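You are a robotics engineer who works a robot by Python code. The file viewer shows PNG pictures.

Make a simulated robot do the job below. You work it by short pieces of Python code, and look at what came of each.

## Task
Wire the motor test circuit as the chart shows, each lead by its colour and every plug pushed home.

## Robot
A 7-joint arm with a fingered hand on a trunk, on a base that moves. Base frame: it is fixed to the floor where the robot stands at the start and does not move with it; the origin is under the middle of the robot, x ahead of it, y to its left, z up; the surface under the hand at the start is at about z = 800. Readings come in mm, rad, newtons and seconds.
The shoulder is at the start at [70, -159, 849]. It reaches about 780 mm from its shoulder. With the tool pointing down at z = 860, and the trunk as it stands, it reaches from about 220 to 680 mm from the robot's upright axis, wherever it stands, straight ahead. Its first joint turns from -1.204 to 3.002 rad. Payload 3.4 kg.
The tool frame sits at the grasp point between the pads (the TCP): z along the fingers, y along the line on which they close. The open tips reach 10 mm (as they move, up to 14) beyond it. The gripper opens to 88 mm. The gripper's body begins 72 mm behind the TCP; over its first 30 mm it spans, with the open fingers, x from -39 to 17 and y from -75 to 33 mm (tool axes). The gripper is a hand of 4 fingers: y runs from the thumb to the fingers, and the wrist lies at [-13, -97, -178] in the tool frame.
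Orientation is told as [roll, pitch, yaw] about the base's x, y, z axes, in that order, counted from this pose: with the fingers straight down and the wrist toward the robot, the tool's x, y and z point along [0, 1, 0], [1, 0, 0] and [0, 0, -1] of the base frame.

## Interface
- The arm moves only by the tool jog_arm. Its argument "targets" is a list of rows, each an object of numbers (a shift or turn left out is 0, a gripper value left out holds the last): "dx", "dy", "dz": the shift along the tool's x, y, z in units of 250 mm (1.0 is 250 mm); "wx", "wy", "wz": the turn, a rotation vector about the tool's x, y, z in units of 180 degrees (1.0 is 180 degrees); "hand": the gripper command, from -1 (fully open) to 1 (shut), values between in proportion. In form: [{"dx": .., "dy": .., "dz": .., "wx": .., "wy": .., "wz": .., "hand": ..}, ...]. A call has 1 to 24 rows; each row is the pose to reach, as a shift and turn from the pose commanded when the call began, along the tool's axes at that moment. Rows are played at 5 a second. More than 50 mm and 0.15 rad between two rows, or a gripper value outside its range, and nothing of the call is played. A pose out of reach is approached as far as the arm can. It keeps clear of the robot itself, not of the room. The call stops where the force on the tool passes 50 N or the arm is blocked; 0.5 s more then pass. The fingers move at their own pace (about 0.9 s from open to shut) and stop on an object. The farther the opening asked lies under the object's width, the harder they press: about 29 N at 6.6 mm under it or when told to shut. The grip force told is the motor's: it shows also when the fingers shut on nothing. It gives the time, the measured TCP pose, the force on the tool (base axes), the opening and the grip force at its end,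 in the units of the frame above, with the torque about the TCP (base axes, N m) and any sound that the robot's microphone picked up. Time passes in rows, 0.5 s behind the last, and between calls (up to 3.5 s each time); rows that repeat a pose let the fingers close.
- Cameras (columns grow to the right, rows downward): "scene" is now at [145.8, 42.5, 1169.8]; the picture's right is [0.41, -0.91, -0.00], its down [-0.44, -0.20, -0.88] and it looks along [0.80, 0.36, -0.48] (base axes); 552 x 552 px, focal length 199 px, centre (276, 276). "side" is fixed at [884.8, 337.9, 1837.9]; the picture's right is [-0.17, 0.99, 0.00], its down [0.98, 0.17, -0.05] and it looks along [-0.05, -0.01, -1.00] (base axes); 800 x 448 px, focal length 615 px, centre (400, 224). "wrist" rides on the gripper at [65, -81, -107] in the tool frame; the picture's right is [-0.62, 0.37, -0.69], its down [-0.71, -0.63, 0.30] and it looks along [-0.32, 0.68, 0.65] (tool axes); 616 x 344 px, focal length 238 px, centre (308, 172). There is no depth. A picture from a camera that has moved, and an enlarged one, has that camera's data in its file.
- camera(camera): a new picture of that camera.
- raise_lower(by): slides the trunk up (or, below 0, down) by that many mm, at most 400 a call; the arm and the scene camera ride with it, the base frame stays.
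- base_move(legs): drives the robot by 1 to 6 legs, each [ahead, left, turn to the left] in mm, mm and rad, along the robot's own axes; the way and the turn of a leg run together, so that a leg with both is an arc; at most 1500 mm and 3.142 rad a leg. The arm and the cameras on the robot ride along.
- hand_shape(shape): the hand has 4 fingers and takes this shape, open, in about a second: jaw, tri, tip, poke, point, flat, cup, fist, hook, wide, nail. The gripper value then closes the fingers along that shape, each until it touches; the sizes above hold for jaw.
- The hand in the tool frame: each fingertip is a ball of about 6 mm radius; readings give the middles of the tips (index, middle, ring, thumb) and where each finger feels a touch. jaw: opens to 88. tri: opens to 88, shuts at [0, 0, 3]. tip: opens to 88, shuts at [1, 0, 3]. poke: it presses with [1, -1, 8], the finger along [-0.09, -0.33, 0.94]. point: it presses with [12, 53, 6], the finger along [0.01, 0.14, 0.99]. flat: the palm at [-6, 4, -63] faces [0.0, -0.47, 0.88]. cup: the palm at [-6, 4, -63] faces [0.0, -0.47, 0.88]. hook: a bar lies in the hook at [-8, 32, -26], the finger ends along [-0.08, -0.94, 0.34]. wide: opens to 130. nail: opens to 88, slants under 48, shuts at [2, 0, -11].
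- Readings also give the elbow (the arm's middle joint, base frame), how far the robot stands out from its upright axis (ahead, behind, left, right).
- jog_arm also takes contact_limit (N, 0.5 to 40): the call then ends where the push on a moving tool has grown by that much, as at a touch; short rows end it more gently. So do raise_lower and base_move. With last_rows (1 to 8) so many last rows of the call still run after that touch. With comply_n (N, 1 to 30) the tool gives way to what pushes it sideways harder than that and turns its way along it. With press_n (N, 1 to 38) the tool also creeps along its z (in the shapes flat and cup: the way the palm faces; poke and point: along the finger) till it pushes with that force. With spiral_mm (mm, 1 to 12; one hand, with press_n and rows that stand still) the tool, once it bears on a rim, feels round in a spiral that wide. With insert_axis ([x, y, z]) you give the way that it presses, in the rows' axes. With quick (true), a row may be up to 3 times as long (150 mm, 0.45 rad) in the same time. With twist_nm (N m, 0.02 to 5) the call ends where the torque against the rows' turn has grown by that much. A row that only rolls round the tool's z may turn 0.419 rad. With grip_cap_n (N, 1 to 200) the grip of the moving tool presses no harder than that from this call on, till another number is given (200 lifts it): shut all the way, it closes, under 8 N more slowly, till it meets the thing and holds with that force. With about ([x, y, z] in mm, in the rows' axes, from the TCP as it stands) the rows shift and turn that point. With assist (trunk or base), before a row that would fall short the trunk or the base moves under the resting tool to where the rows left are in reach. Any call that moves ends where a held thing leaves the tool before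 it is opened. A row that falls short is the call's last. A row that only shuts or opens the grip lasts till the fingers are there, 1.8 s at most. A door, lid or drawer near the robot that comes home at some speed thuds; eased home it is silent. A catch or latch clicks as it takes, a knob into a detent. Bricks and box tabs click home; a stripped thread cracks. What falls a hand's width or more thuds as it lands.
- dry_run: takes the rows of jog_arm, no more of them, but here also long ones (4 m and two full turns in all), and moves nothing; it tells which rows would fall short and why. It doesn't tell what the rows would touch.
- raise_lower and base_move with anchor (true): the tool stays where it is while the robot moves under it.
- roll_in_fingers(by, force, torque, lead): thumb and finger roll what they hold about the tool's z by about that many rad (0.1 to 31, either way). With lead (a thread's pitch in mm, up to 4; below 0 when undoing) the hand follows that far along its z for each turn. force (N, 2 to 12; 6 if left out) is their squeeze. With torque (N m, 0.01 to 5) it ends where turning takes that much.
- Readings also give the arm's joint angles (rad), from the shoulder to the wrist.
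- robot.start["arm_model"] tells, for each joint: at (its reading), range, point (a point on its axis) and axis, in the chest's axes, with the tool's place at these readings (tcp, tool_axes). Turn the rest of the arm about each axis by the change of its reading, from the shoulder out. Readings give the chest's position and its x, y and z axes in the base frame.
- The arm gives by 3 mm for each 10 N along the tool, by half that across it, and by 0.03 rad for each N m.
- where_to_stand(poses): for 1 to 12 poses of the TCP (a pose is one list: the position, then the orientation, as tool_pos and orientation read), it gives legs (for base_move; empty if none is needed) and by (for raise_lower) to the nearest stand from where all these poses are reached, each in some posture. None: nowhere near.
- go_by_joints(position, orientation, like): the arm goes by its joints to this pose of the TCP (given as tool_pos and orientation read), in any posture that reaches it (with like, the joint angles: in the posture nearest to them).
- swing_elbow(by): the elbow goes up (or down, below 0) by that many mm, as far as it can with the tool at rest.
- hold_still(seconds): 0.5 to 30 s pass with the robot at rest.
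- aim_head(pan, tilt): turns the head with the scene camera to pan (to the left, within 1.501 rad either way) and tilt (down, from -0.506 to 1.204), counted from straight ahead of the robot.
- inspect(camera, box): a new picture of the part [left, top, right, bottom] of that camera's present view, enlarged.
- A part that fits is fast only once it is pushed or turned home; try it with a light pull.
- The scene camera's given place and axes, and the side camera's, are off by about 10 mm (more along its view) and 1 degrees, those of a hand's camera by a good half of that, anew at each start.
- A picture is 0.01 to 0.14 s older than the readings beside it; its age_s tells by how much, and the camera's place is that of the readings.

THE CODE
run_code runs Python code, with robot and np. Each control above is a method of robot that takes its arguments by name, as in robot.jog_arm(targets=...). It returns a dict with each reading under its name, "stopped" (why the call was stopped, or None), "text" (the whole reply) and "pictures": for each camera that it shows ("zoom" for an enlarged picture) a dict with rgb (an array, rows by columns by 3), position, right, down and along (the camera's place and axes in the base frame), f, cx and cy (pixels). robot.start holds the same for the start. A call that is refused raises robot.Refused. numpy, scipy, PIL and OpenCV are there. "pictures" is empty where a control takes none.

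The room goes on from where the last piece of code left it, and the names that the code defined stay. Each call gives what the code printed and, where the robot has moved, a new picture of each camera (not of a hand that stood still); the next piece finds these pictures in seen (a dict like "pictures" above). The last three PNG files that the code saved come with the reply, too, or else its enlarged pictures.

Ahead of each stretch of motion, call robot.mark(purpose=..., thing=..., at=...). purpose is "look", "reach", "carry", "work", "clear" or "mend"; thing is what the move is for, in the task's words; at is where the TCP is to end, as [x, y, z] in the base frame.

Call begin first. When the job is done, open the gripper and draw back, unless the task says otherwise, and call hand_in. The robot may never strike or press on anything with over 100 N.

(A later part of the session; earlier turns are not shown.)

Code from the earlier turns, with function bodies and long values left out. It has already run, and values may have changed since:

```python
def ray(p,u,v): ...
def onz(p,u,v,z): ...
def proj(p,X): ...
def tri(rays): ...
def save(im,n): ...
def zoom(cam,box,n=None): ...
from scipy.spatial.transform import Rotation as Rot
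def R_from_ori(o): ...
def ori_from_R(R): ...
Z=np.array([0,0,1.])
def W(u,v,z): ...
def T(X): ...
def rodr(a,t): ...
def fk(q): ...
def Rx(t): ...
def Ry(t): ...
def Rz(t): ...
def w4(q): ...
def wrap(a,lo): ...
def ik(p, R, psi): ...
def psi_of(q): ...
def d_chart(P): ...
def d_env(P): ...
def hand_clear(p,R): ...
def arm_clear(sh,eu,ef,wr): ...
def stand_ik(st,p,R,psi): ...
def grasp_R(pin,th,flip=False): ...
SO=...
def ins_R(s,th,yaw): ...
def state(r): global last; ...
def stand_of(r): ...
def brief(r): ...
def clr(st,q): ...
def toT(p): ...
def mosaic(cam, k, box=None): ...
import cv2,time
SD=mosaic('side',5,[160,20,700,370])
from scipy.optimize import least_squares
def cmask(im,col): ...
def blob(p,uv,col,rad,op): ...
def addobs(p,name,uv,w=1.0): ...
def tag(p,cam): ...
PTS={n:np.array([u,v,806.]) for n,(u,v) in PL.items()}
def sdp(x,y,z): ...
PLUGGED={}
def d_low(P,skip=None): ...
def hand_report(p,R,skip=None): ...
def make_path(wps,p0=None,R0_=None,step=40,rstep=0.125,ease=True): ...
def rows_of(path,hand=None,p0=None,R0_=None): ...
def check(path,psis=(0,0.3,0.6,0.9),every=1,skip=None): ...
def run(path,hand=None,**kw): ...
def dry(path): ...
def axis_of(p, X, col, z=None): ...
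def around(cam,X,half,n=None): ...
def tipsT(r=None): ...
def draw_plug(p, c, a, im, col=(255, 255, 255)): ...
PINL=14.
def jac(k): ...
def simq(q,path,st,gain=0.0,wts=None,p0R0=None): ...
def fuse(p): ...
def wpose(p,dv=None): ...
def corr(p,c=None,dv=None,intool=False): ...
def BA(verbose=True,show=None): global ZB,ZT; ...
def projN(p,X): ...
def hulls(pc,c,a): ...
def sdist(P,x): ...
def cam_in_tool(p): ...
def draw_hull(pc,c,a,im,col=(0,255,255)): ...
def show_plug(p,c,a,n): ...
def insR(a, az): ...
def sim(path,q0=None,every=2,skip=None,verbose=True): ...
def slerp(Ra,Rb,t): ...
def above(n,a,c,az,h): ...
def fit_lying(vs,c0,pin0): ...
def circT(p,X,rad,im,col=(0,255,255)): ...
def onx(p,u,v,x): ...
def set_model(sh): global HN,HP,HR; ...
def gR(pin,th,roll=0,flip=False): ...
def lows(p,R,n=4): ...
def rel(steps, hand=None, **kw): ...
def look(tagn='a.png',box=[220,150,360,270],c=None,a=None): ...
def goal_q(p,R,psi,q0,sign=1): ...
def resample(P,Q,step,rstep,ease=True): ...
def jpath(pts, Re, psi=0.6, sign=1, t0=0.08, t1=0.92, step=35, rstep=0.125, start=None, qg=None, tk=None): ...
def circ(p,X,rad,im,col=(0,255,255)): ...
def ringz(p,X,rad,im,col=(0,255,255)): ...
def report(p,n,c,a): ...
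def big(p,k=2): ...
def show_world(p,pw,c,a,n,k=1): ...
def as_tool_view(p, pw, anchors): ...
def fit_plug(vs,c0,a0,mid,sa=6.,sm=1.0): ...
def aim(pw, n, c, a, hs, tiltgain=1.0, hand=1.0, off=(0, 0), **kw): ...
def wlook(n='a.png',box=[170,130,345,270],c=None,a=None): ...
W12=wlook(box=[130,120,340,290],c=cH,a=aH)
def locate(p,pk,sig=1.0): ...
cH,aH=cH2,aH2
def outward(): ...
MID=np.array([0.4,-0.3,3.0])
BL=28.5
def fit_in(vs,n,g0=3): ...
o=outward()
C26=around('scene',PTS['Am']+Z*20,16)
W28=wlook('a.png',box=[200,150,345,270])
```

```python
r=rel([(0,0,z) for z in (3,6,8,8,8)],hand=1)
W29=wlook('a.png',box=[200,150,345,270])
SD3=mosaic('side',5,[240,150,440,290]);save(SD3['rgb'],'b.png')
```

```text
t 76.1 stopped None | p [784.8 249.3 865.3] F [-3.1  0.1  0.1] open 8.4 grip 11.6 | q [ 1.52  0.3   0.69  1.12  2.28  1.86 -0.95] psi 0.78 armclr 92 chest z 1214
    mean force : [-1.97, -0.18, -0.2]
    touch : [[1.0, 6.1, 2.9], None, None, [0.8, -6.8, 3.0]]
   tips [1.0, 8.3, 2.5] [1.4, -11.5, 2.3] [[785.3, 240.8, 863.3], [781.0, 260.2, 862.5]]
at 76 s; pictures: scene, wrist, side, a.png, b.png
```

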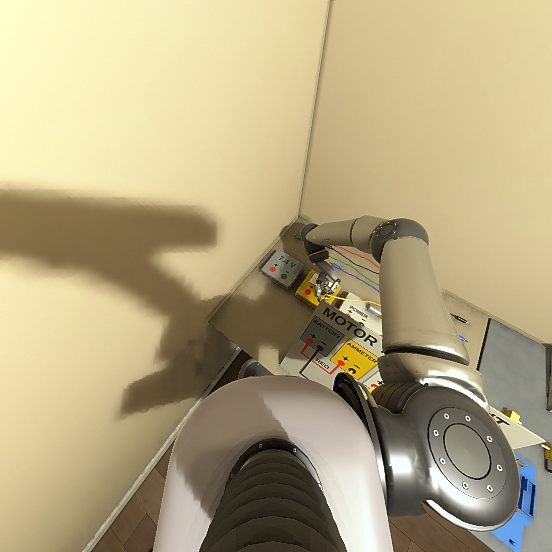

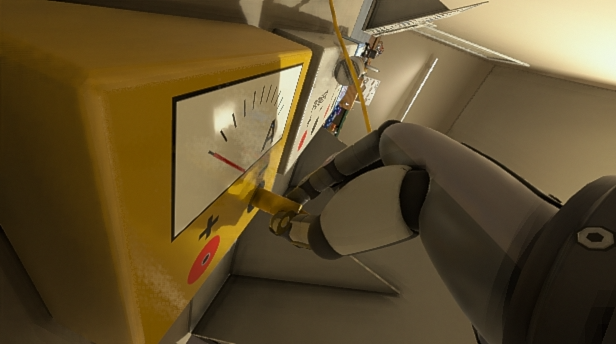

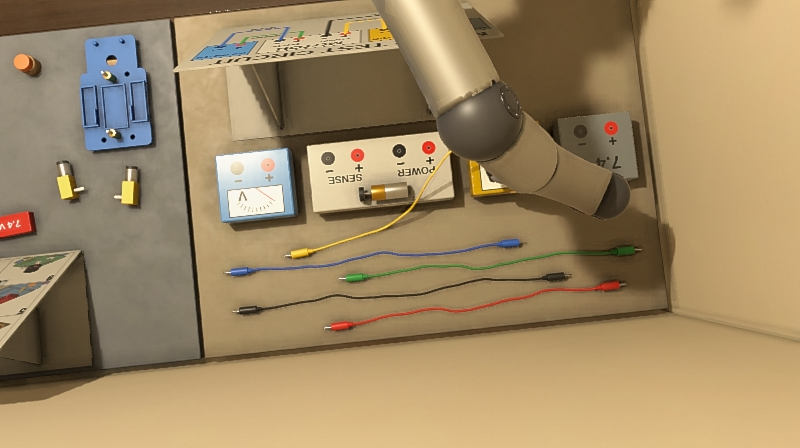

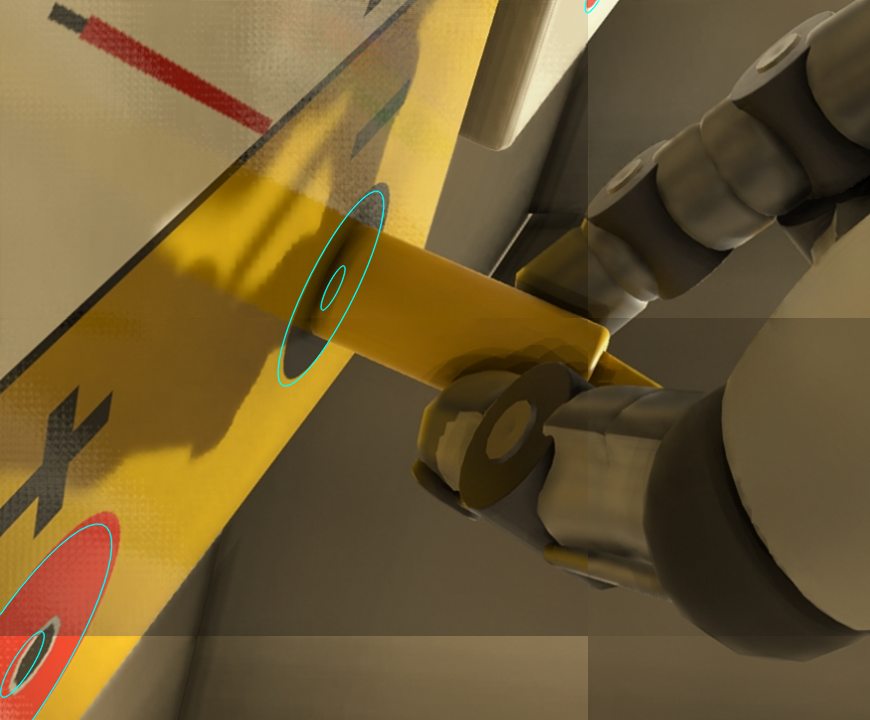

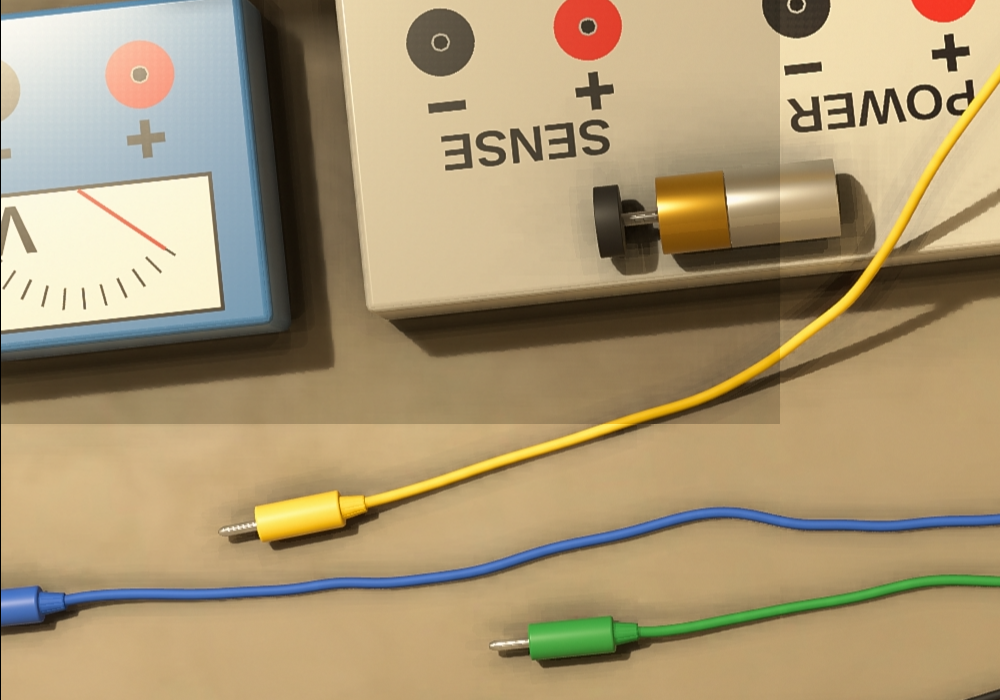

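```python
PLUGGED['Am']='y';ZT=800.3
print(onz(corr(SD3),300,516,806.5))
cY1,aY1=fit_lying([(SD3,dict(b=[(265,503),(330,492),(268,540),(338,527),(257,520),(343,505)],p=[(219,532),(240,523),(240,534)]))],onz(corr(SD3),300,516,806.5),[0.1,-1])
def grasp_pose(c,a,th=39,roll=4,flip=False,fw=0.,du=0.):
    R=gR(a,th,roll,flip);return c+a*fw+R[:,1]*du-R@MID,R
pg,Rg=grasp_pose(cY1,aY1,flip=True,du=1.0);print(pg,lows(pg+Z*1.5,Rg),hand_report(pg,Rg))
p,R=state(last);o=outward()
p1=p-o*28+[0,4,10]
q1=simq(last['joint angles'],[(p1,R)],stand_of(last))[0]
for psi in (0.3,0.6):
    path2=jpath([p1+[35,-8,40],np.array([900,110,935.]),pg+[-2,25,75],pg+Z*16],Rg,psi=psi,start=(p1,R,q1),t0=0.05,t1=0.85,step=40)
    path=[(p-o*3+Z*0.5,R),(p-o*14+[0,2,4],R),(p1,R)]+path2
    qs=sim(path,every=2)
```

```text
[928.31566685 -79.39029925 806.5       ]
lying [928.1 -78.8 806.5] [ 0.085 -0.996  0.   ] rms 0.65 [ 0. -0. -0.]
[926.52255687 -76.69008383 808.47751506] [('DIP', np.float64(6.8)), ('thIP', np.float64(14.4)), ('ring2', np.float64(15.1)), ('ring', np.float64(18.9))] (np.float64(50.56201656048006), 'wrist', np.float64(5.2826643215146305), 'DIP')
0 [788. 250. 866.] [ 1.51  0.3   0.69  1.11  2.28  1.86 -0.96] psi 0.78 arm 92 env 103 DIP low 14 mid2 lim 0.14 err 0.0 dq 0.00
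2 [812. 260. 875.] [ 1.49  0.26  0.69  0.95  2.27  1.94 -1.05] psi 0.76 arm 89 env 105 wrist low 30 DIP lim 0.07 err 0.0 dq 0.09
4 [843. 254. 912.] [ 1.58  0.29  0.67  0.95  2.27  2.   -1.02] psi 0.73 arm 96 env 100 wrist low 68 thIP lim 0.01 err 0.1 dq 0.06
6 [863. 234. 923.] [ 1.66  0.36  0.63  1.02  2.28  1.96 -0.81] psi 0.70 arm 81 env 85 wrist low 79 thIP lim 0.04 err 0.1 dq 0.11
8 [876. 202. 929.] [ 1.75  0.45  0.56  1.15  2.28  1.9  -0.59] psi 0.67 arm 73 env 65 cam low 87 thIP lim 0.11 err 0.1 dq 0.11
10 [887. 166. 933.] [ 1.83  0.54  0.49  1.26  2.27  1.83 -0.38] psi 0.64 arm 69 env 52 cam low 80 DIP lim 0.18 err 0.1 dq 0.11
12 [895. 132. 935.] [ 1.91  0.6   0.41  1.34  2.25  1.76 -0.17] psi 0.61 arm 66 env 45 cam low 76 DIP lim 0.25 err 0.1 dq 0.10
14 [902. 102. 935.] [1.96 0.65 0.33 1.4  2.24 1.7  0.03] psi 0.58 arm 65 env 43 cam low 77 DIP lim 0.31 err 0.1 dq 0.10
16 [908.  70. 932.] [2.   0.69 0.25 1.43 2.23 1.63 0.23] psi 0.54 arm 63 env 46 cam low 73 DIP lim 0.37 err 0.1 dq 0.10
18 [914.  35. 924.] [2.02 0.73 0.18 1.44 2.21 1.56 0.41] psi 0.49 arm 59 env 51 cam low 66 DIP lim 0.45 err 0.1 dq 0.09
20 [919.  -4. 911.] [2.01 0.77 0.1  1.41 2.2  1.48 0.58] psi 0.43 arm 55 env 59 wrist low 65 DIP lim 0.52 err 0.1 dq 0.08
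22 [924. -46. 888.] [1.93 0.81 0.06 1.33 2.21 1.4  0.72] psi 0.34 arm 49 env 53 wrist low 54 DIP lim 0.61 err 0.1 dq 0.07
24 [926. -74. 836.] [1.69 0.82 0.13 1.14 2.24 1.32 0.67] psi 0.25 arm 46 env 50 wrist low 23 PIP lim 0.62 err 0.1 dq 0.12
25 [927. -77. 824.] [1.63 0.81 0.15 1.1  2.25 1.31 0.65] psi 0.23 arm 46 env 50 wrist low 19 PIP lim 0.61 err 0.0 dq 0.06
n 26 min arm 46 env 43 low 14 lim 0.01 | max err 0.1 dq 0.13 end [1.63 0.81 0.15 1.1  2.25 1.31 0.65] psi 0.23 arm 46 env 50 wrist low 19 PIP
0 [788. 250. 866.] [ 1.51  0.3   0.69  1.11  2.28  1.86 -0.96] psi 0.78 arm 92 env 103 DIP low 14 mid2 lim 0.14 err 0.0 dq 0.00
2 [812. 260. 875.] [ 1.49  0.26  0.69  0.95  2.27  1.94 -1.05] psi 0.76 arm 89 env 105 wrist low 30 DIP lim 0.07 err 0.0 dq 0.09
4 [843. 254. 912.] [ 1.58  0.29  0.67  0.95  2.27  2.   -1.02] psi 0.73 arm 96 env 100 wrist low 68 thIP lim 0.00 err 0.1 dq 0.06
6 [863. 234. 923.] [ 1.66  0.36  0.63  1.02  2.28  1.97 -0.81] psi 0.70 arm 80 env 84 wrist low 79 thIP lim 0.04 err 0.1 dq 0.11
8 [877. 201. 929.] [ 1.75  0.45  0.56  1.15  2.28  1.9  -0.6 ] psi 0.67 arm 72 env 65 cam low 87 thIP lim 0.11 err 0.1 dq 0.11
10 [887. 165. 933.] [ 1.83  0.54  0.49  1.26  2.27  1.83 -0.38] psi 0.64 arm 68 env 51 cam low 80 DIP lim 0.18 err 0.1 dq 0.11
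12 [895. 131. 935.] [ 1.9   0.61  0.41  1.34  2.26  1.77 -0.18] psi 0.61 arm 65 env 44 cam low 76 DIP lim 0.24 err 0.1 dq 0.10
14 [902. 101. 935.] [1.96 0.65 0.33 1.39 2.25 1.7  0.03] psi 0.58 arm 63 env 43 cam low 77 DIP lim 0.30 err 0.1 dq 0.10
16 [908.  70. 931.] [2.   0.7  0.26 1.42 2.23 1.64 0.22] psi 0.54 arm 61 env 45 cam low 73 DIP lim 0.37 err 0.1 dq 0.10
18 [914.  34. 924.] [2.02 0.74 0.18 1.43 2.22 1.57 0.4 ] psi 0.49 arm 58 env 51 cam low 66 DIP lim 0.44 err 0.1 dq 0.09
20 [919.  -5. 911.] [2.   0.77 0.11 1.41 2.2  1.49 0.57] psi 0.43 arm 54 env 58 wrist low 66 DIP lim 0.52 err 0.1 dq 0.08
22 [924. -46. 888.] [1.93 0.81 0.06 1.33 2.21 1.4  0.72] psi 0.34 arm 49 env 53 wrist low 54 DIP lim 0.61 err 0.1 dq 0.07
24 [926. -74. 836.] [1.69 0.82 0.13 1.14 2.24 1.32 0.67] psi 0.25 arm 46 env 50 wrist low 23 PIP lim 0.62 err 0.1 dq 0.12
25 [927. -77. 824.] [1.63 0.81 0.15 1.1  2.25 1.31 0.65] psi 0.23 arm 46 env 50 wrist low 19 PIP lim 0.61 err 0.0 dq 0.06
n 26 min arm 46 env 43 low 14 lim 0.00 | max err 0.1 dq 0.13 end [1.63 0.81 0.15 1.1  2.25 1.31 0.65] psi 0.23 arm 46 env 50 wrist low 19 PIP
at 76 s; pictures: none, as the robot has not moved
```

```python
def steeper(R,deg):
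    ax=np.cross(R[:,2],-Z);ax/=np.linalg.norm(ax);return Rot.from_rotvec(ax*np.radians(deg)).as_matrix()@R
r=rel([(0,0,1.5),(0,0,2.5),(0,0,2.5)],hand=1)
p,R=state(last);p=p+[0,0,0.0];R1=steeper(R,12);p1=p-o*26+[0,4,11]
q1=simq(last['joint angles'],[(p1,R1)],stand_of(last))[0]
path2=jpath([p1+[32,-8,40],np.array([897,110,935.]),pg+[-2,22,72],pg+Z*16],Rg,psi=0.35,start=(p1,R1,q1),t0=0.02,t1=0.85,step=42)
pathA=[(p-Z*1.5,R),(p-Z*1.5,R),(p-o*4,slerp(R,R1,0.15)),(p-o*14+[0,2,4],slerp(R,R1,0.55)),(p1,R1)]
qs=sim(pathA+path2,verbose=False);print(len(path2))
if r['wrist_force'][2]<-1.0:
    robot.mark(purpose='clear',thing='yellow plug in ammeter minus',at=list(W(*p1)))
    r=run(pathA,hand=0.58)
    if not r['stopped']:
        robot.mark(purpose='reach',thing='yellow lead, right plug',at=list(W(*pg)))
        t=robot.dry_run(targets=rows_of(path2[:24]))['text'];print(t)
        if 'every row is in reach' in t:
            r=run(path2,hand=0.58)
            W30=mosaic('wrist',6,[200,130,380,300]);fuse(W30);im=W30['rgb'].copy();draw_hull(corr(W30),cY1,aY1,im);save(im,'a.png')
            S30=around('side',cY1+Z*10,45,'b.png');C30=around('scene',PTS['Am']+Z*15,20,'c.png')
```

```text
t 76.8 stopped None | p [784.7 249.3 866.4] F [-1.   0.9 -0.6] open 8.4 grip 12.3 | q [ 1.52  0.3   0.69  1.14  2.28  1.85 -0.94] psi 0.78 armclr 92 chest z 1213
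    touch : [[1.0, 4.5, 3.4], None, None, [1.0, -6.8, 3.5]]
   tips [0.9, 8.5, 2.7] [2.0, -10.9, 3.6] [[785.0, 240.6, 864.4], [780.4, 259.4, 862.4]]
n 26 min arm 46 env 50 low 10 lim 0.16 | max err 0.1 dq 0.13 end [1.64 0.81 0.14 1.12 2.26 1.3  0.66] psi 0.22 arm 46 env 50 wrist low 19 PIP
21
at 77 s; pictures: scene, wrist, side
```

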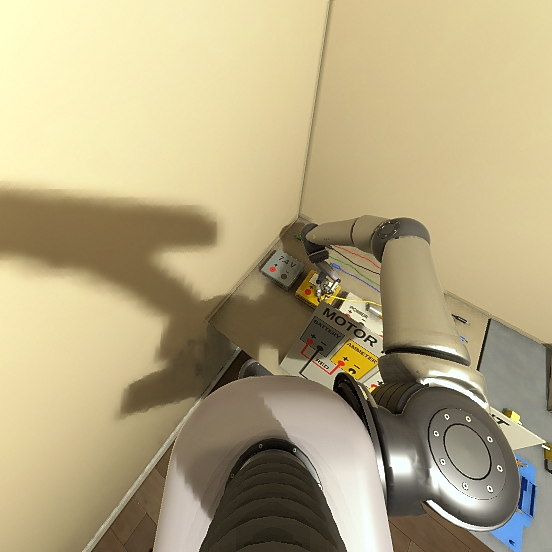

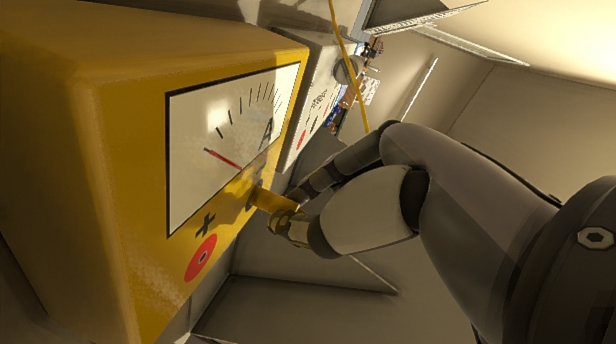

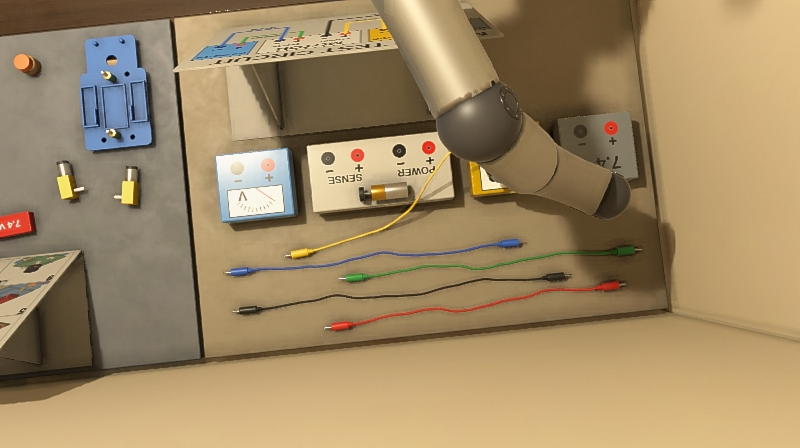

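```python
W29b=wlook('a.png',box=[200,150,345,270]);save(np.hstack([W28['rgb'][150:450,200:700],W29['rgb'][150:450,200:700],W29b['rgb'][150:450,200:700]]),'a.png')
```

```text
at 77 s; pictures: a.png
```

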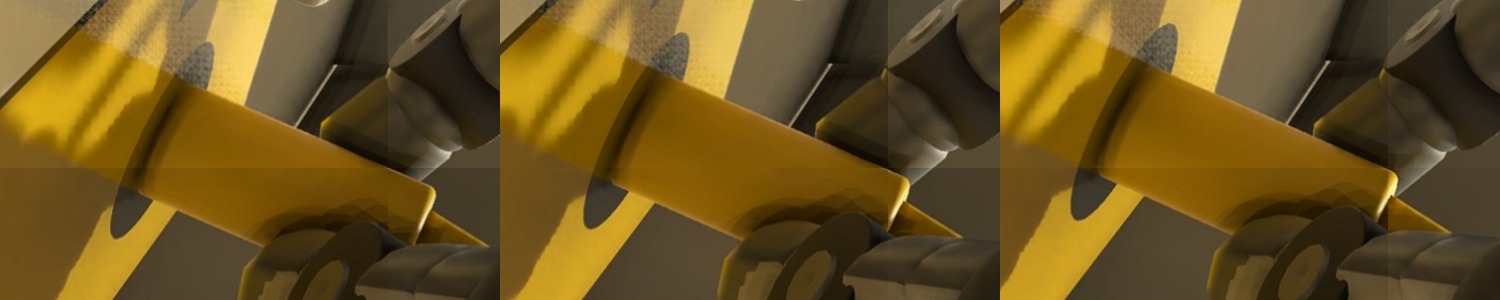

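```python
robot.mark(purpose='clear',thing='yellow plug in ammeter minus',at=list(W(*p1)))
r=run(pathA,hand=0.58)
if not r['stopped']:
    robot.mark(purpose='reach',thing='yellow lead, right plug',at=list(W(*pg)))
    t=robot.dry_run(targets=rows_of(path2[:24]))['text'];print(t)
    if 'every row is in reach' in t:
        r=run(path2,hand=0.58)
        W30=mosaic('wrist',6,[200,130,380,300]);fuse(W30);im=W30['rgb'].copy();draw_hull(corr(W30),cY1,aY1,im);save(im,'a.png')
        S30=around('side',cY1+Z*10,45,'b.png');C30=around('scene',PTS['Am']+Z*15,20,'c.png')
```

```text
t 78.6 stopped None | p [811.2 260.2 878.8] F [0.4 0.1 0.1] open 20.2 grip 0.0 | q [ 1.64  0.33  0.68  1.24  2.22  1.75 -0.81] psi 0.78 armclr 107 chest z 1213
every row is in reach
fingertips at the last pose, as now bent (base frame): [[899.0, 167.0, 823.0], [902.0, 204.0, 853.0], [900.0, 218.0, 850.0], [928.0, 178.0, 826.0]]
t 84.0 stopped None | p [925.5 -77.5 829.5] F [ 0.2  0.8 -0.7] open 20.2 grip 0.0 | q [1.66 0.82 0.14 1.14 2.24 1.31 0.67] psi 0.24 armclr 47 chest z 1213
at 84 s; pictures: scene, wrist, side, a.png, b.png, c.png
```

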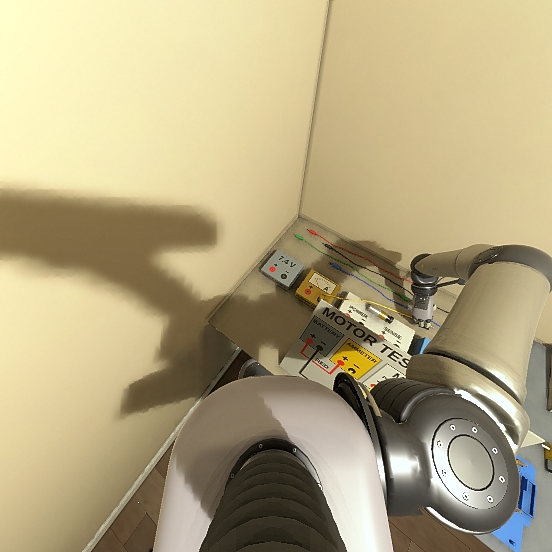

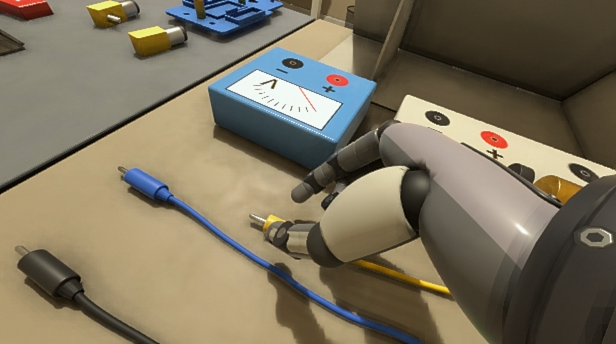

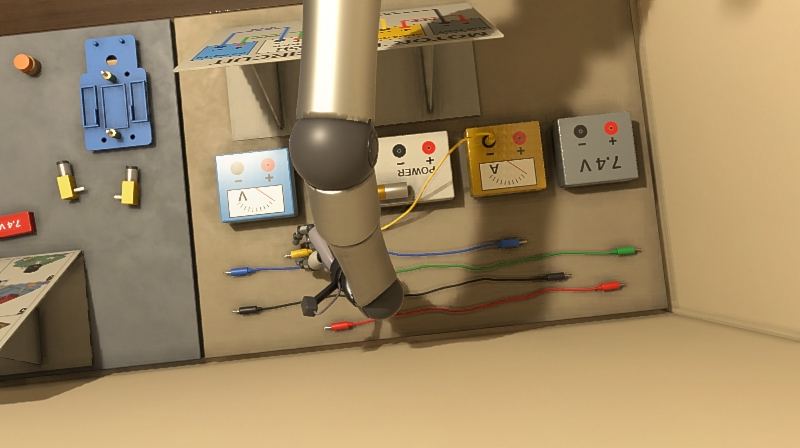

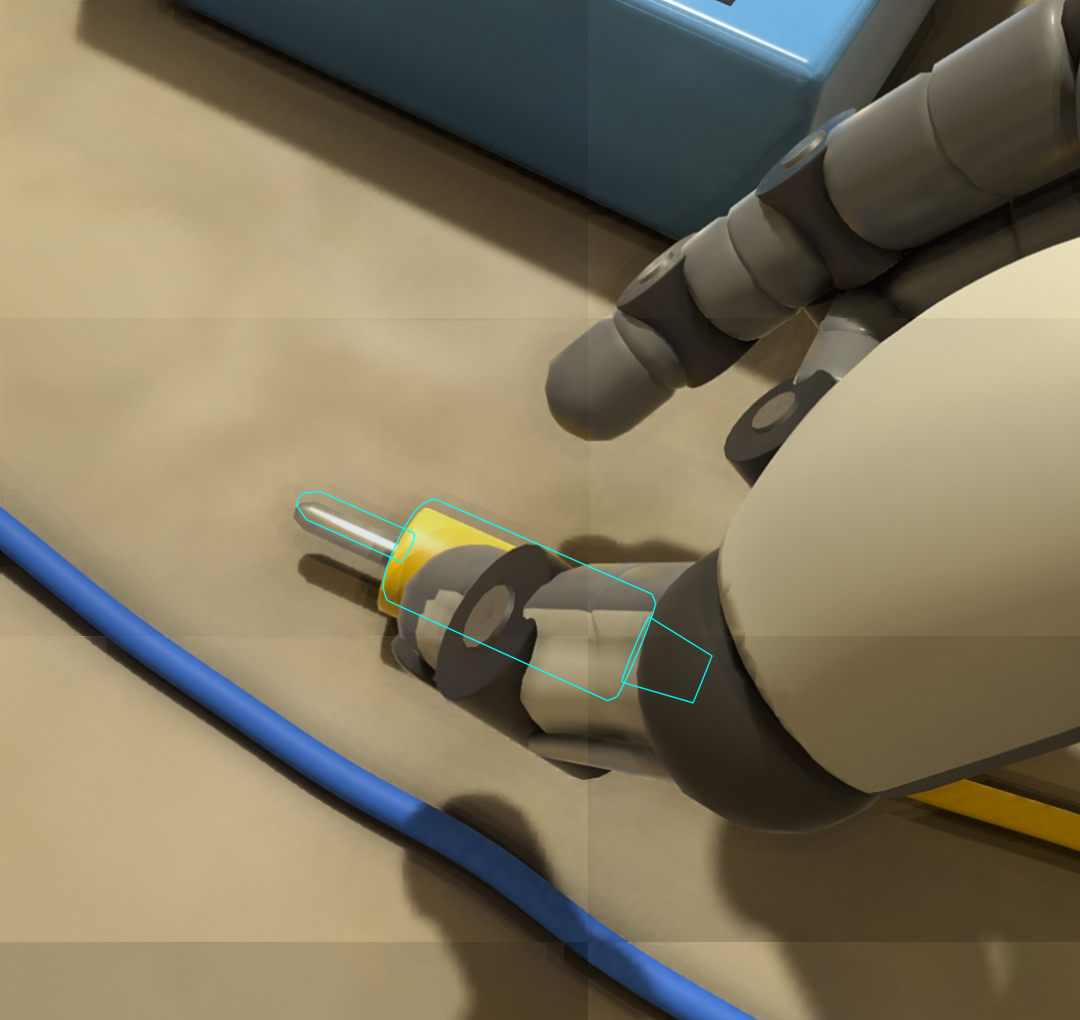

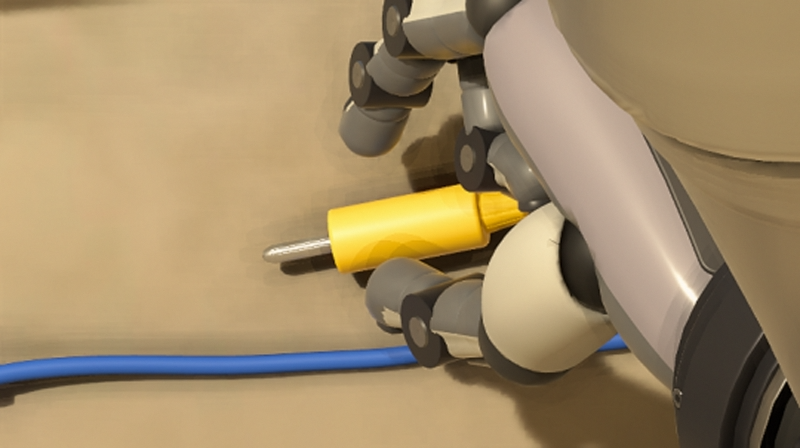

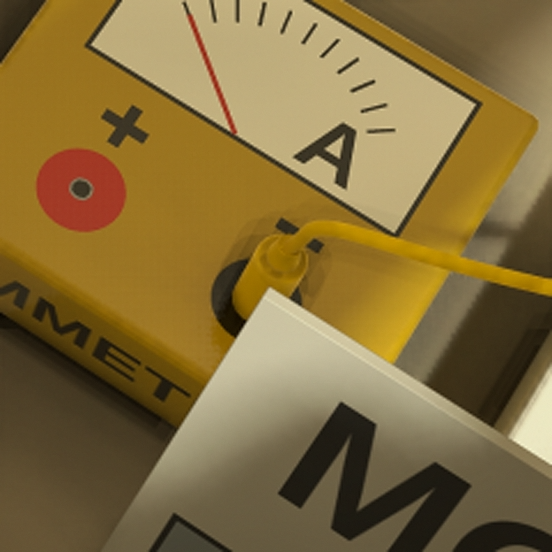

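```python
W30b=mosaic('wrist',5,[270,40,520,160]);fuse(W30b);im=W30b['rgb'].copy()
for s in SO: ringz(W30b,PTS[s],11,im)
save(im,'a.png')
W30c=mosaic('wrist',5,[0,150,200,320]);fuse(W30c);im=W30c['rgb'].copy()
for n in('b1','k1'): draw_hull(corr(W30c),PTS[n],np.array([0,-1.,0]),im)
save(im,'b.png')
```

```text
at 84 s; pictures: a.png, b.png
```

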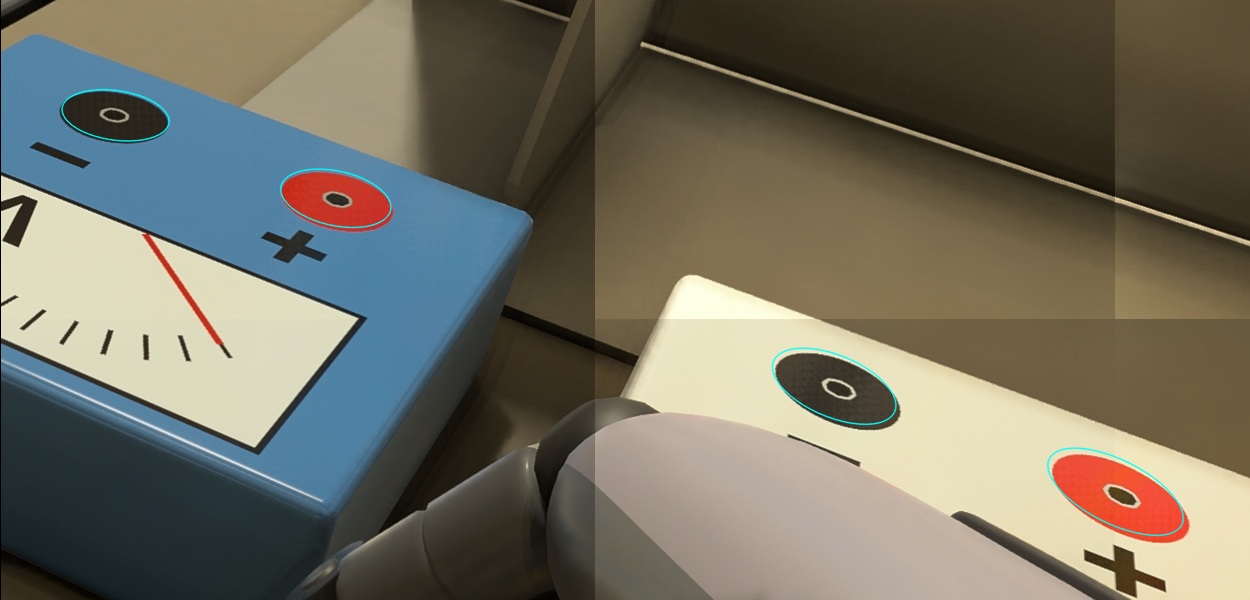

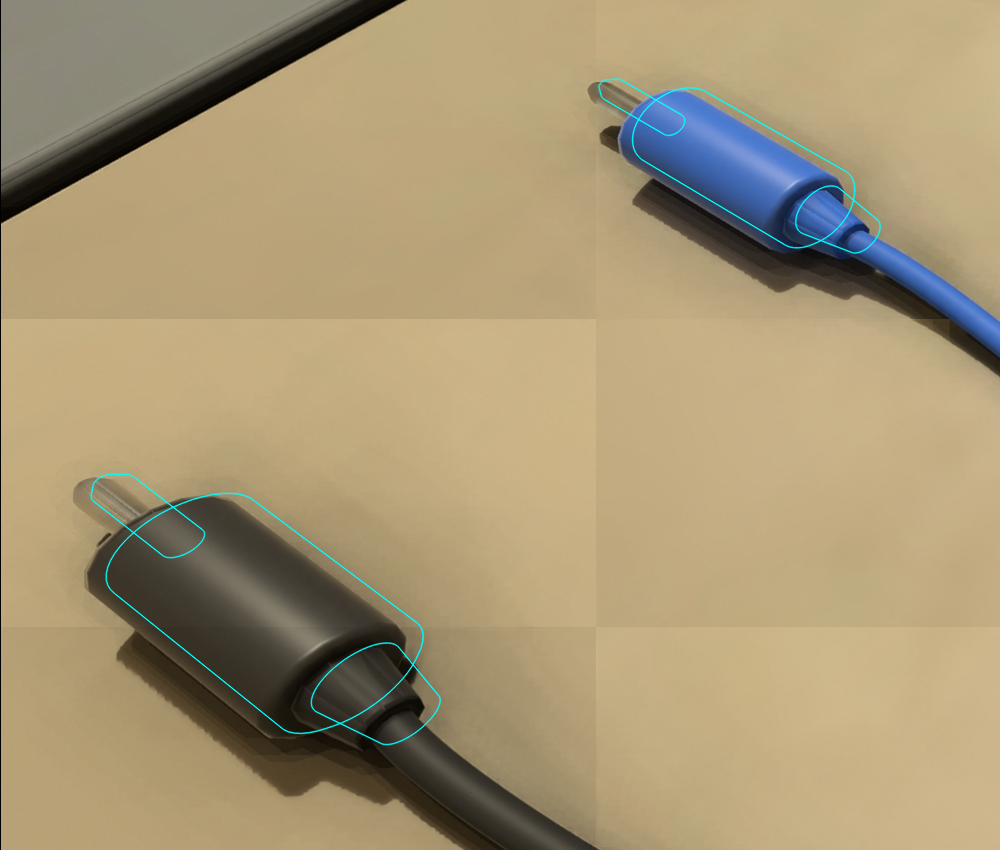

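```python
def conv(pa,pb,uv): return (np.array(uv,float)-[pa['cx'],pa['cy']])*pb['f']/pa['f']+[pb['cx'],pb['cy']]
for n,uv in dict(Vm=(114.3,115.3),Vp=(337.3,199.5),Sm=(838,388),Sp=(1121,495.5)).items(): addobs(W30,n,conv(W30b,W30,uv),0.7)
for n,d in dict(b1=(-12,3),k1=(-19,4)).items(): addobs(W30,n,conv(W30c,W30,proj(corr(W30c),PTS[n])+d),0.4)
PTS['y1b']=cY1.copy();addobs(W30,'y1b',proj(corr(W30),cY1)+[-5,12],0.5);addobs(SD3,'y1b',proj(corr(SD3),cY1),1.0)
addobs(SD,'k1',np.array([168,700.5])/0.7+[200,450],0.7)
t0=time.time();BA(show=list(SO)+['y1b','b1','b2','k1','g1','r1','r2']);print(time.time()-t0)
pt,Rt=wpose(W30);print('tool',pt,'pinch',pt+Rt@MID,'plug',PTS['y1b'])
```

```text
scene [-0.46  0.25 -0.17] [ 2.  -3.6 11.1] +- [0.15 0.07 0.05] [1.2 2.1 0.8]
side [-0.51 -0.02  0.39] [-0.8 -2.1  4.4] +- [0.21 0.18 0.06] [3.2 3.7 1.4]
wrist [ 0.36  0.35 -0.3 ] [4.6 5.3 1.4] +- [0.09 0.09 0.08] [0.5 0.5 0.5]
table z 800.2 +- 0.5 box z 840.7 +- 0.4
Vm [ 781.1 -160.8  840.7] [0.6 0.8 0.5]
Vp [ 781.3 -110.7  840.7] [0.6 0.7 0.5]
Sm [781.5 -12.6 840.6] [0.5 0.5 0.5]
Sp [781.8  35.3 840.6] [0.5 0.5 0.5]
Pm [781.9 103.5 840.7] [0.4 0.5 0.4]
Pp [782.1 151.4 840.7] [0.4 0.5 0.4]
Am [782.5 249.4 840.9] [0.4 0.4 0.4]
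Ap [782.7 299.5 840.9] [0.5 0.4 0.5]
Bm [782.9 399.4 840.8] [0.5 0.5 0.5]
Bp [783.2 449.6 840.7] [0.5 0.5 0.5]
y1b [929.  -78.9 806.3] [0.6 0.6 0.6]
b1 [ 948.3 -181.8  806.4] [0.6 0.8 0.6]
b2 [950.7 270.1 806.4] [0.5 0.5 0.6]
k1 [1013.6 -174.4  806.3] [0.6 0.9 0.6]
g1 [979.2   7.3 806.3] [0.6 0.6 0.6]
r1 [1056.1  -24.9  806.3] [0.7 0.7 0.6]
r2 [1039.7  426.7  806.2] [0.6 0.6 0.6]
view [790. 251. 874.] [ 0.02 -0.    0.04] [ 0.1  0.8 -0. ]
view [788. 252. 870.] [-0.09  0.   -0.01] [-0.   0.1  0.7]
view [788. 250. 884.] [-0.04  0.01  0.01] [-0.3  0.3  0.3]
view [926. -78. 829.] [ 0.01 -0.02  0.04] [-0.6 -0.5 -0.4]
  resid scene y1 [-1.7 -1.9]
  resid scene g2 [ 4.  -1.5]
  resid side k1 [2.3 0.2]
4.039884328842163
tool [925.3617681  -78.15100571 828.50436081] pinch [925.98755301 -80.30930556 826.45493772] plug [928.99616114 -78.91867252 806.26141156]
at 84 s; pictures: none, as the robot has not moved
```

```python
def pick(dxy,h,lift=(0,0,30)):
    dx,dy=dxy;zs=[h*0.25,h*0.5,h-7,h-4.5,h-3,h-1.8,h-0.8,h+0.2,h+1.2,h+2.2,h+3.2]
    r=rel([(dx*min(1,(i+1)/2),dy*min(1,(i+1)/2),-z) for i,z in enumerate(zs)],contact_limit=3.0)
    tz=tipsT()[[0,3],2]
    if not r['stopped'] or tz.mean()>ZT+10.5: print('unexpected touch height');return False
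    r=rel([(0,0,-1.5),(0,0,-2.0),(0,0,-2.0),(0,0,-2.0)],hand=[0.58,0.58,1,1],grip_cap_n=5)
    ft=np.array(r['fingertips']);return 16<np.linalg.norm(ft[0]-ft[3])<24
def lift(d=(0,0,30)):
    d=np.array(d,float);return rel([d*f for f in(0.1,0.25,0.45,0.7,0.9,1)],hand=1)
ok=pick((2.0,1.4),20.2)
W31=look('c.png')
if ok:
    robot.mark(purpose='carry',thing='yellow lead, to motor power plus',at=list(W(786,152,858)))
    r=lift((0,3,30));W32=look('a.png');S32=around('side',state(last)[0],40,'b.png')
```

```text
t 86.0 stopped stopped in row 8: the force on the tool changed by as much as was asked; the commanded pose now lies on the row's line, as far along as the tool got | p [928.  -74.8 810.1] F [ 0.4 -0.   1.4] open 17.6 grip 0.2 | q [1.56 0.79 0.19 1.05 2.27 1.31 0.65] psi 0.22 armclr 44 chest z 1213
    touch : [[-3.9, 15.8, 9.8], None, None, None]
    stopped in row 8 : the force on the tool changed by as much as was asked; the commanded pose now lies on the row's line, as far along as the tool got
   tips [-0.1, 13.7, 3.6] [0.1, -16.0, 2.7] [[914.8, -78.2, 806.3], [944.2, -75.3, 809.2]]
t 88.2 stopped None | p [928.3 -75.  808.9] F [-1.7  0.4  4.2] open 9.7 grip 5.5 | q [1.55 0.79 0.2  1.04 2.27 1.31 0.65] psi 0.21 armclr 44 chest z 1214
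    mean force : [-1.69, -0.43, 5.53]
    touch : [[-0.6, 8.7, 6.3], None, None, [0.3, -6.2, 3.1]]
   tips [0.6, 9.1, 3.4] [-0.1, -10.9, 2.3] [[919.6, -78.4, 806.0], [939.3, -75.5, 807.8]]
t 89.8 stopped None | p [928.3 -73.3 838.4] F [-0.2 -0.3  0.3] open 8.1 grip 3.6 | q [1.7  0.82 0.14 1.15 2.22 1.33 0.68] psi 0.27 armclr 43 chest z 1215
    touch : [[-0.1, 6.1, 3.6], None, None, [-0.7, -6.4, 3.1]]
   tips [0.3, 9.6, 3.5] [-0.3, -9.7, 2.0] [[919.2, -76.5, 835.2], [938.2, -73.5, 837.3]]
at 90 s; pictures: scene, wrist, side, c.png, a.png, b.png
```

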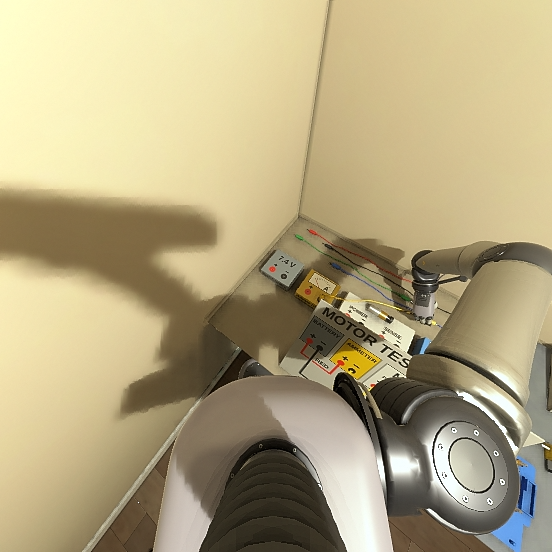

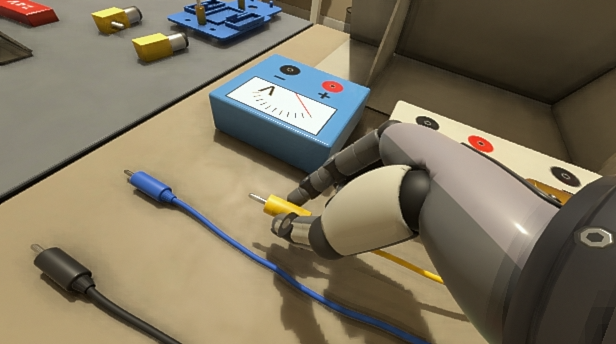

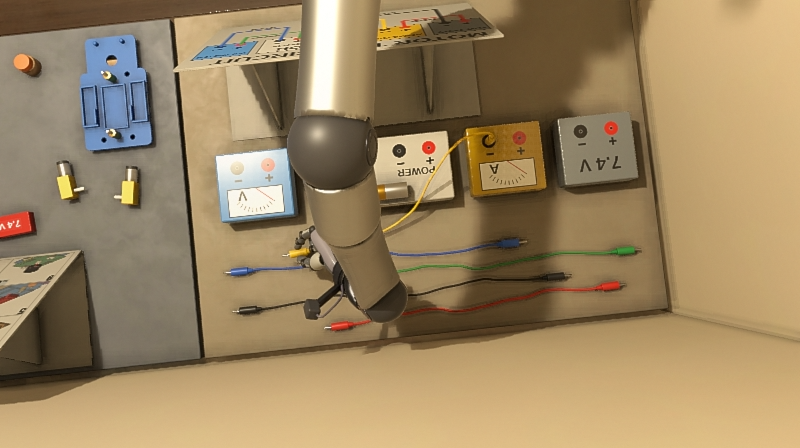

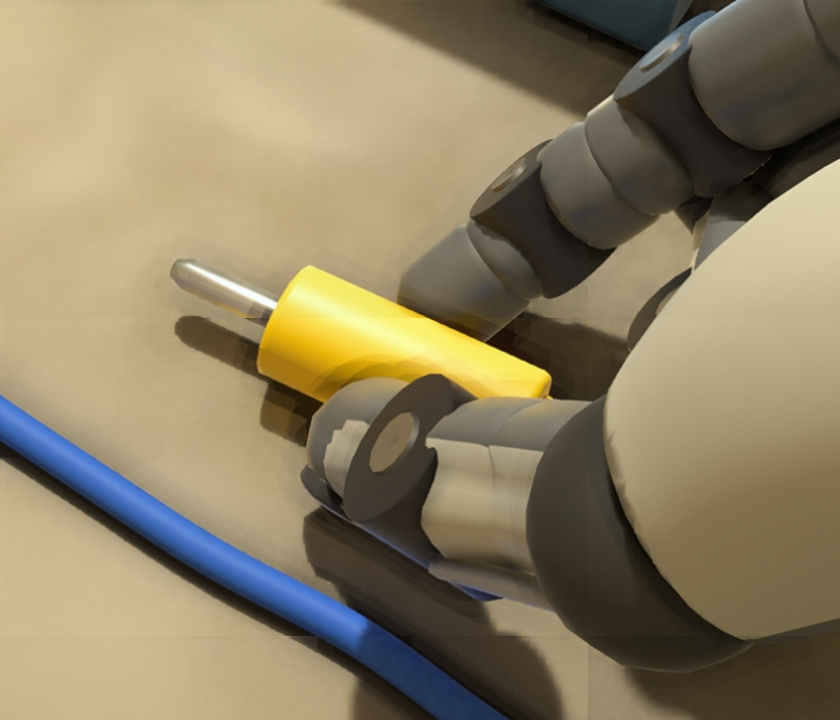

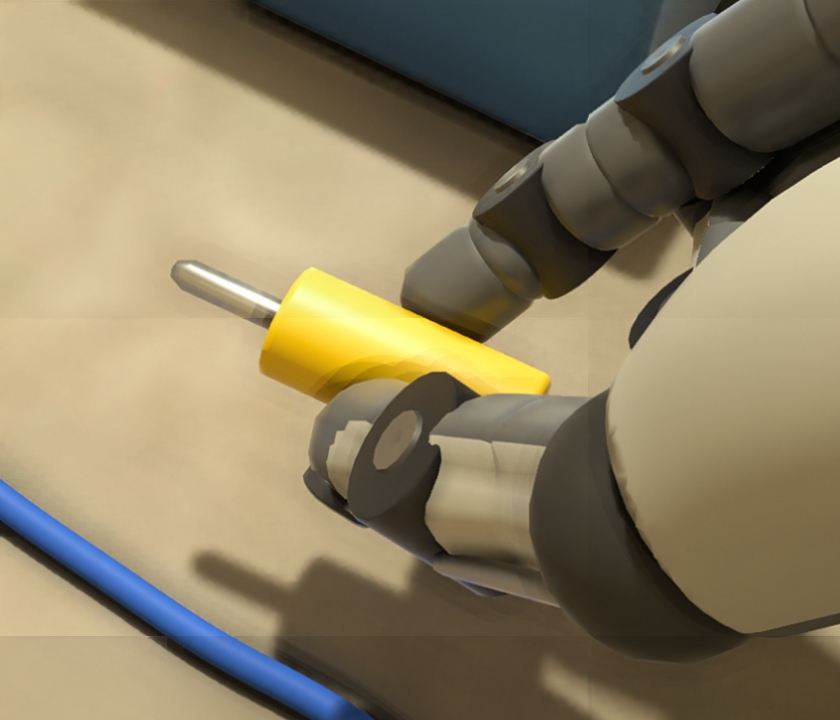

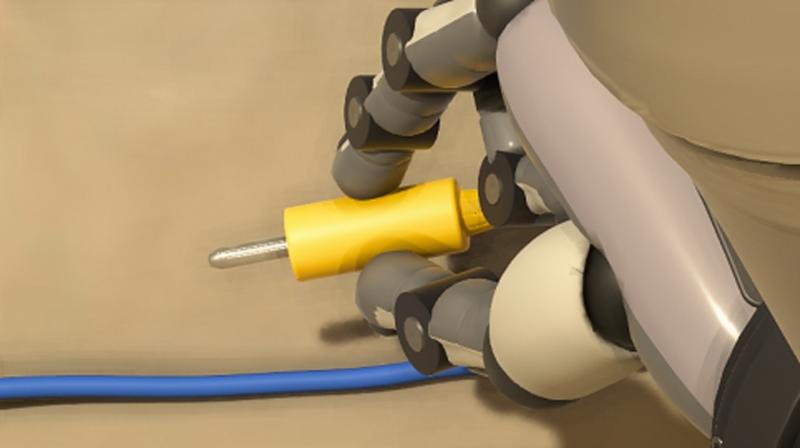

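```python
def fit_plug(vs,c0,a0,mid,sa=4.,sy=0.5,so=2.5):
    a0=np.array(a0,float)/np.linalg.norm(a0);e1=np.cross(a0,[0,1,0.]);e1/=np.linalg.norm(e1);e1*=np.sign(e1[2]);e2=np.cross(a0,e1);e2*=np.sign(e2[1])
    cs=[cam_in_tool(v[0]) for v in vs]
    def un(x): a=a0+e1*x[3]+e2*x[4];return c0+x[:3],a/np.linalg.norm(a)
    def offs(c,a): d=c-mid;al=d@a;d=d-a*al;return d@e1,d@e2,al
    def res(x):
        c,a=un(x);o=[]
        for i,((p,pk),pc) in enumerate(zip(vs,cs)):
            off=x[5+3*i:8+3*i];H=hulls(pc,c+off,a);o+=list(off/(0.05 if p['cam']=='wrist' else 0.3 if p.get('exact') else 1.0))
            for k,L in pk.items(): o+=[sdist(H[k],np.array(u,float))/2. for u in L]
        f=offs(c,a);o+=[(f[0]-1)/so,(f[1]-0.5)/sy]+list(np.degrees(x[3:5])/sa)
        return np.array(o)
    s=least_squares(res,np.zeros(5+3*len(vs)),x_scale=np.r_[1,1,1,.05,.05,np.ones(3*len(vs))],loss='soft_l1')
    c,a=un(s.x);C=np.linalg.pinv(s.jac.T@s.jac)
    print('c',c.round(2),'a',a.round(3),'tip',(c+a*(BL/2+PINL)).round(2),'sd',np.sqrt(np.diag(C))[:3].round(2),np.degrees(np.sqrt(np.diag(C))[3:5]).round(1),'rms %.2f'%np.sqrt((s.fun**2).mean()),'change %.1f deg'%np.degrees(np.arccos(np.clip(a@a0,-1,1))),'out,y,along',np.round(offs(c,a),1))
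    return c,a
def midof(*ps): return np.mean([(p['tips'][0]+p['tips'][3])/2 for p in ps],0)
print('check on the first plug, wrist view only:');fit_plug([(W12,dict(b=[(875,459),(940,487),(1060,541),(825,564),(860,582),(842,484),(822,530),(816,555)],p=[(720,456),(745,447),(825,485),(740,476),(815,512)]))],midof(W12),np.array([0.79,0,0.61]),midof(W12));print(cH,aH)
mid=midof(W31,W32);a0=state(last)[1].T@aY1
pk=dict(b=[(325,272),(400,307),(535,369),(275,381),(320,402),(290,290),(266,340),(260,366),(551,383)],p=[(171,272),(195,261),(275,297),(185,289),(262,324)])
pkS=dict(b=[(295,206),(325,200),(440,179),(310,280),(350,272),(455,254),(288,235),(294,265)],p=[(209,260),(240,246),(245,263)])
cH,aH=fit_plug([(W32,pk),(S32,pkS)],mid,a0,mid);show_plug(W32,cH,aH,'a.png');show_plug(S32,cH,aH,'b.png')
p,R=state(last);LO=1
for az in (-40,-20,0,20):
    pe,Re=above('Pp',aH,cH,az,25);print(az,lows(*above('Pp',aH,cH,az,-14)))
    path=jpath([p+Z*40+[0,10,0],p*0.5+pe*0.5+Z*65+[10,0,0],pe+Z*22+[12,-5,0],pe],Re,rstep=0.12,psi=0.4)
    if path: sim(path,verbose=False)
```

```text
check on the first plug, wrist view only:
c [-2.87  1.35  5.31] a [ 0.816 -0.024  0.578] tip [20.18  0.67 21.63] sd [0.29 0.48 0.71] [1.5 1.1] rms 0.70 change 2.7 deg out,y,along [ 3.5  0.5 -1.5]
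[-2.81825699  1.76475943  6.24909876] [ 0.83910237 -0.05278409  0.54140655]
c [-0.98  0.45  5.26] a [0.793 0.016 0.609] tip [21.43  0.88 22.45] sd [0.3  0.51 0.74] [1.1 0.6] rms 0.56 change 1.9 deg out,y,along [2.6 0.9 0.6]
-40 [('thMCP', np.float64(11.3)), ('DIP', np.float64(11.9)), ('thenar', np.float64(14.2)), ('thIP', np.float64(16.2))]
-20 [('DIP', np.float64(11.9)), ('thIP', np.float64(16.2)), ('thenar', np.float64(17.5)), ('thMCP', np.float64(19.6))]
0 [('DIP', np.float64(11.9)), ('palm4', np.float64(14.7)), ('thIP', np.float64(16.2)), ('palm2', np.float64(19.0))]
n 19 min arm 40 env 44 low 33 lim 0.31 | max err 0.1 dq 0.12 end [ 1.81  0.99  0.52  1.55  2.52  1.57 -0.61] psi 0.81 arm 99 env 82 DIP low 50 DIP
20 [('DIP', np.float64(11.9)), ('iMCP', np.float64(12.1)), ('thIP', np.float64(16.2)), ('palm4', np.float64(16.2))]
n 20 min arm 43 env 47 low 33 lim 0.28 | max err 0.1 dq 0.12 end [ 1.77  0.82  0.54  1.53  2.39  1.65 -0.74] psi 0.78 arm 109 env 90 DIP low 46 PIP
at 90 s; pictures: a.png, b.png
```

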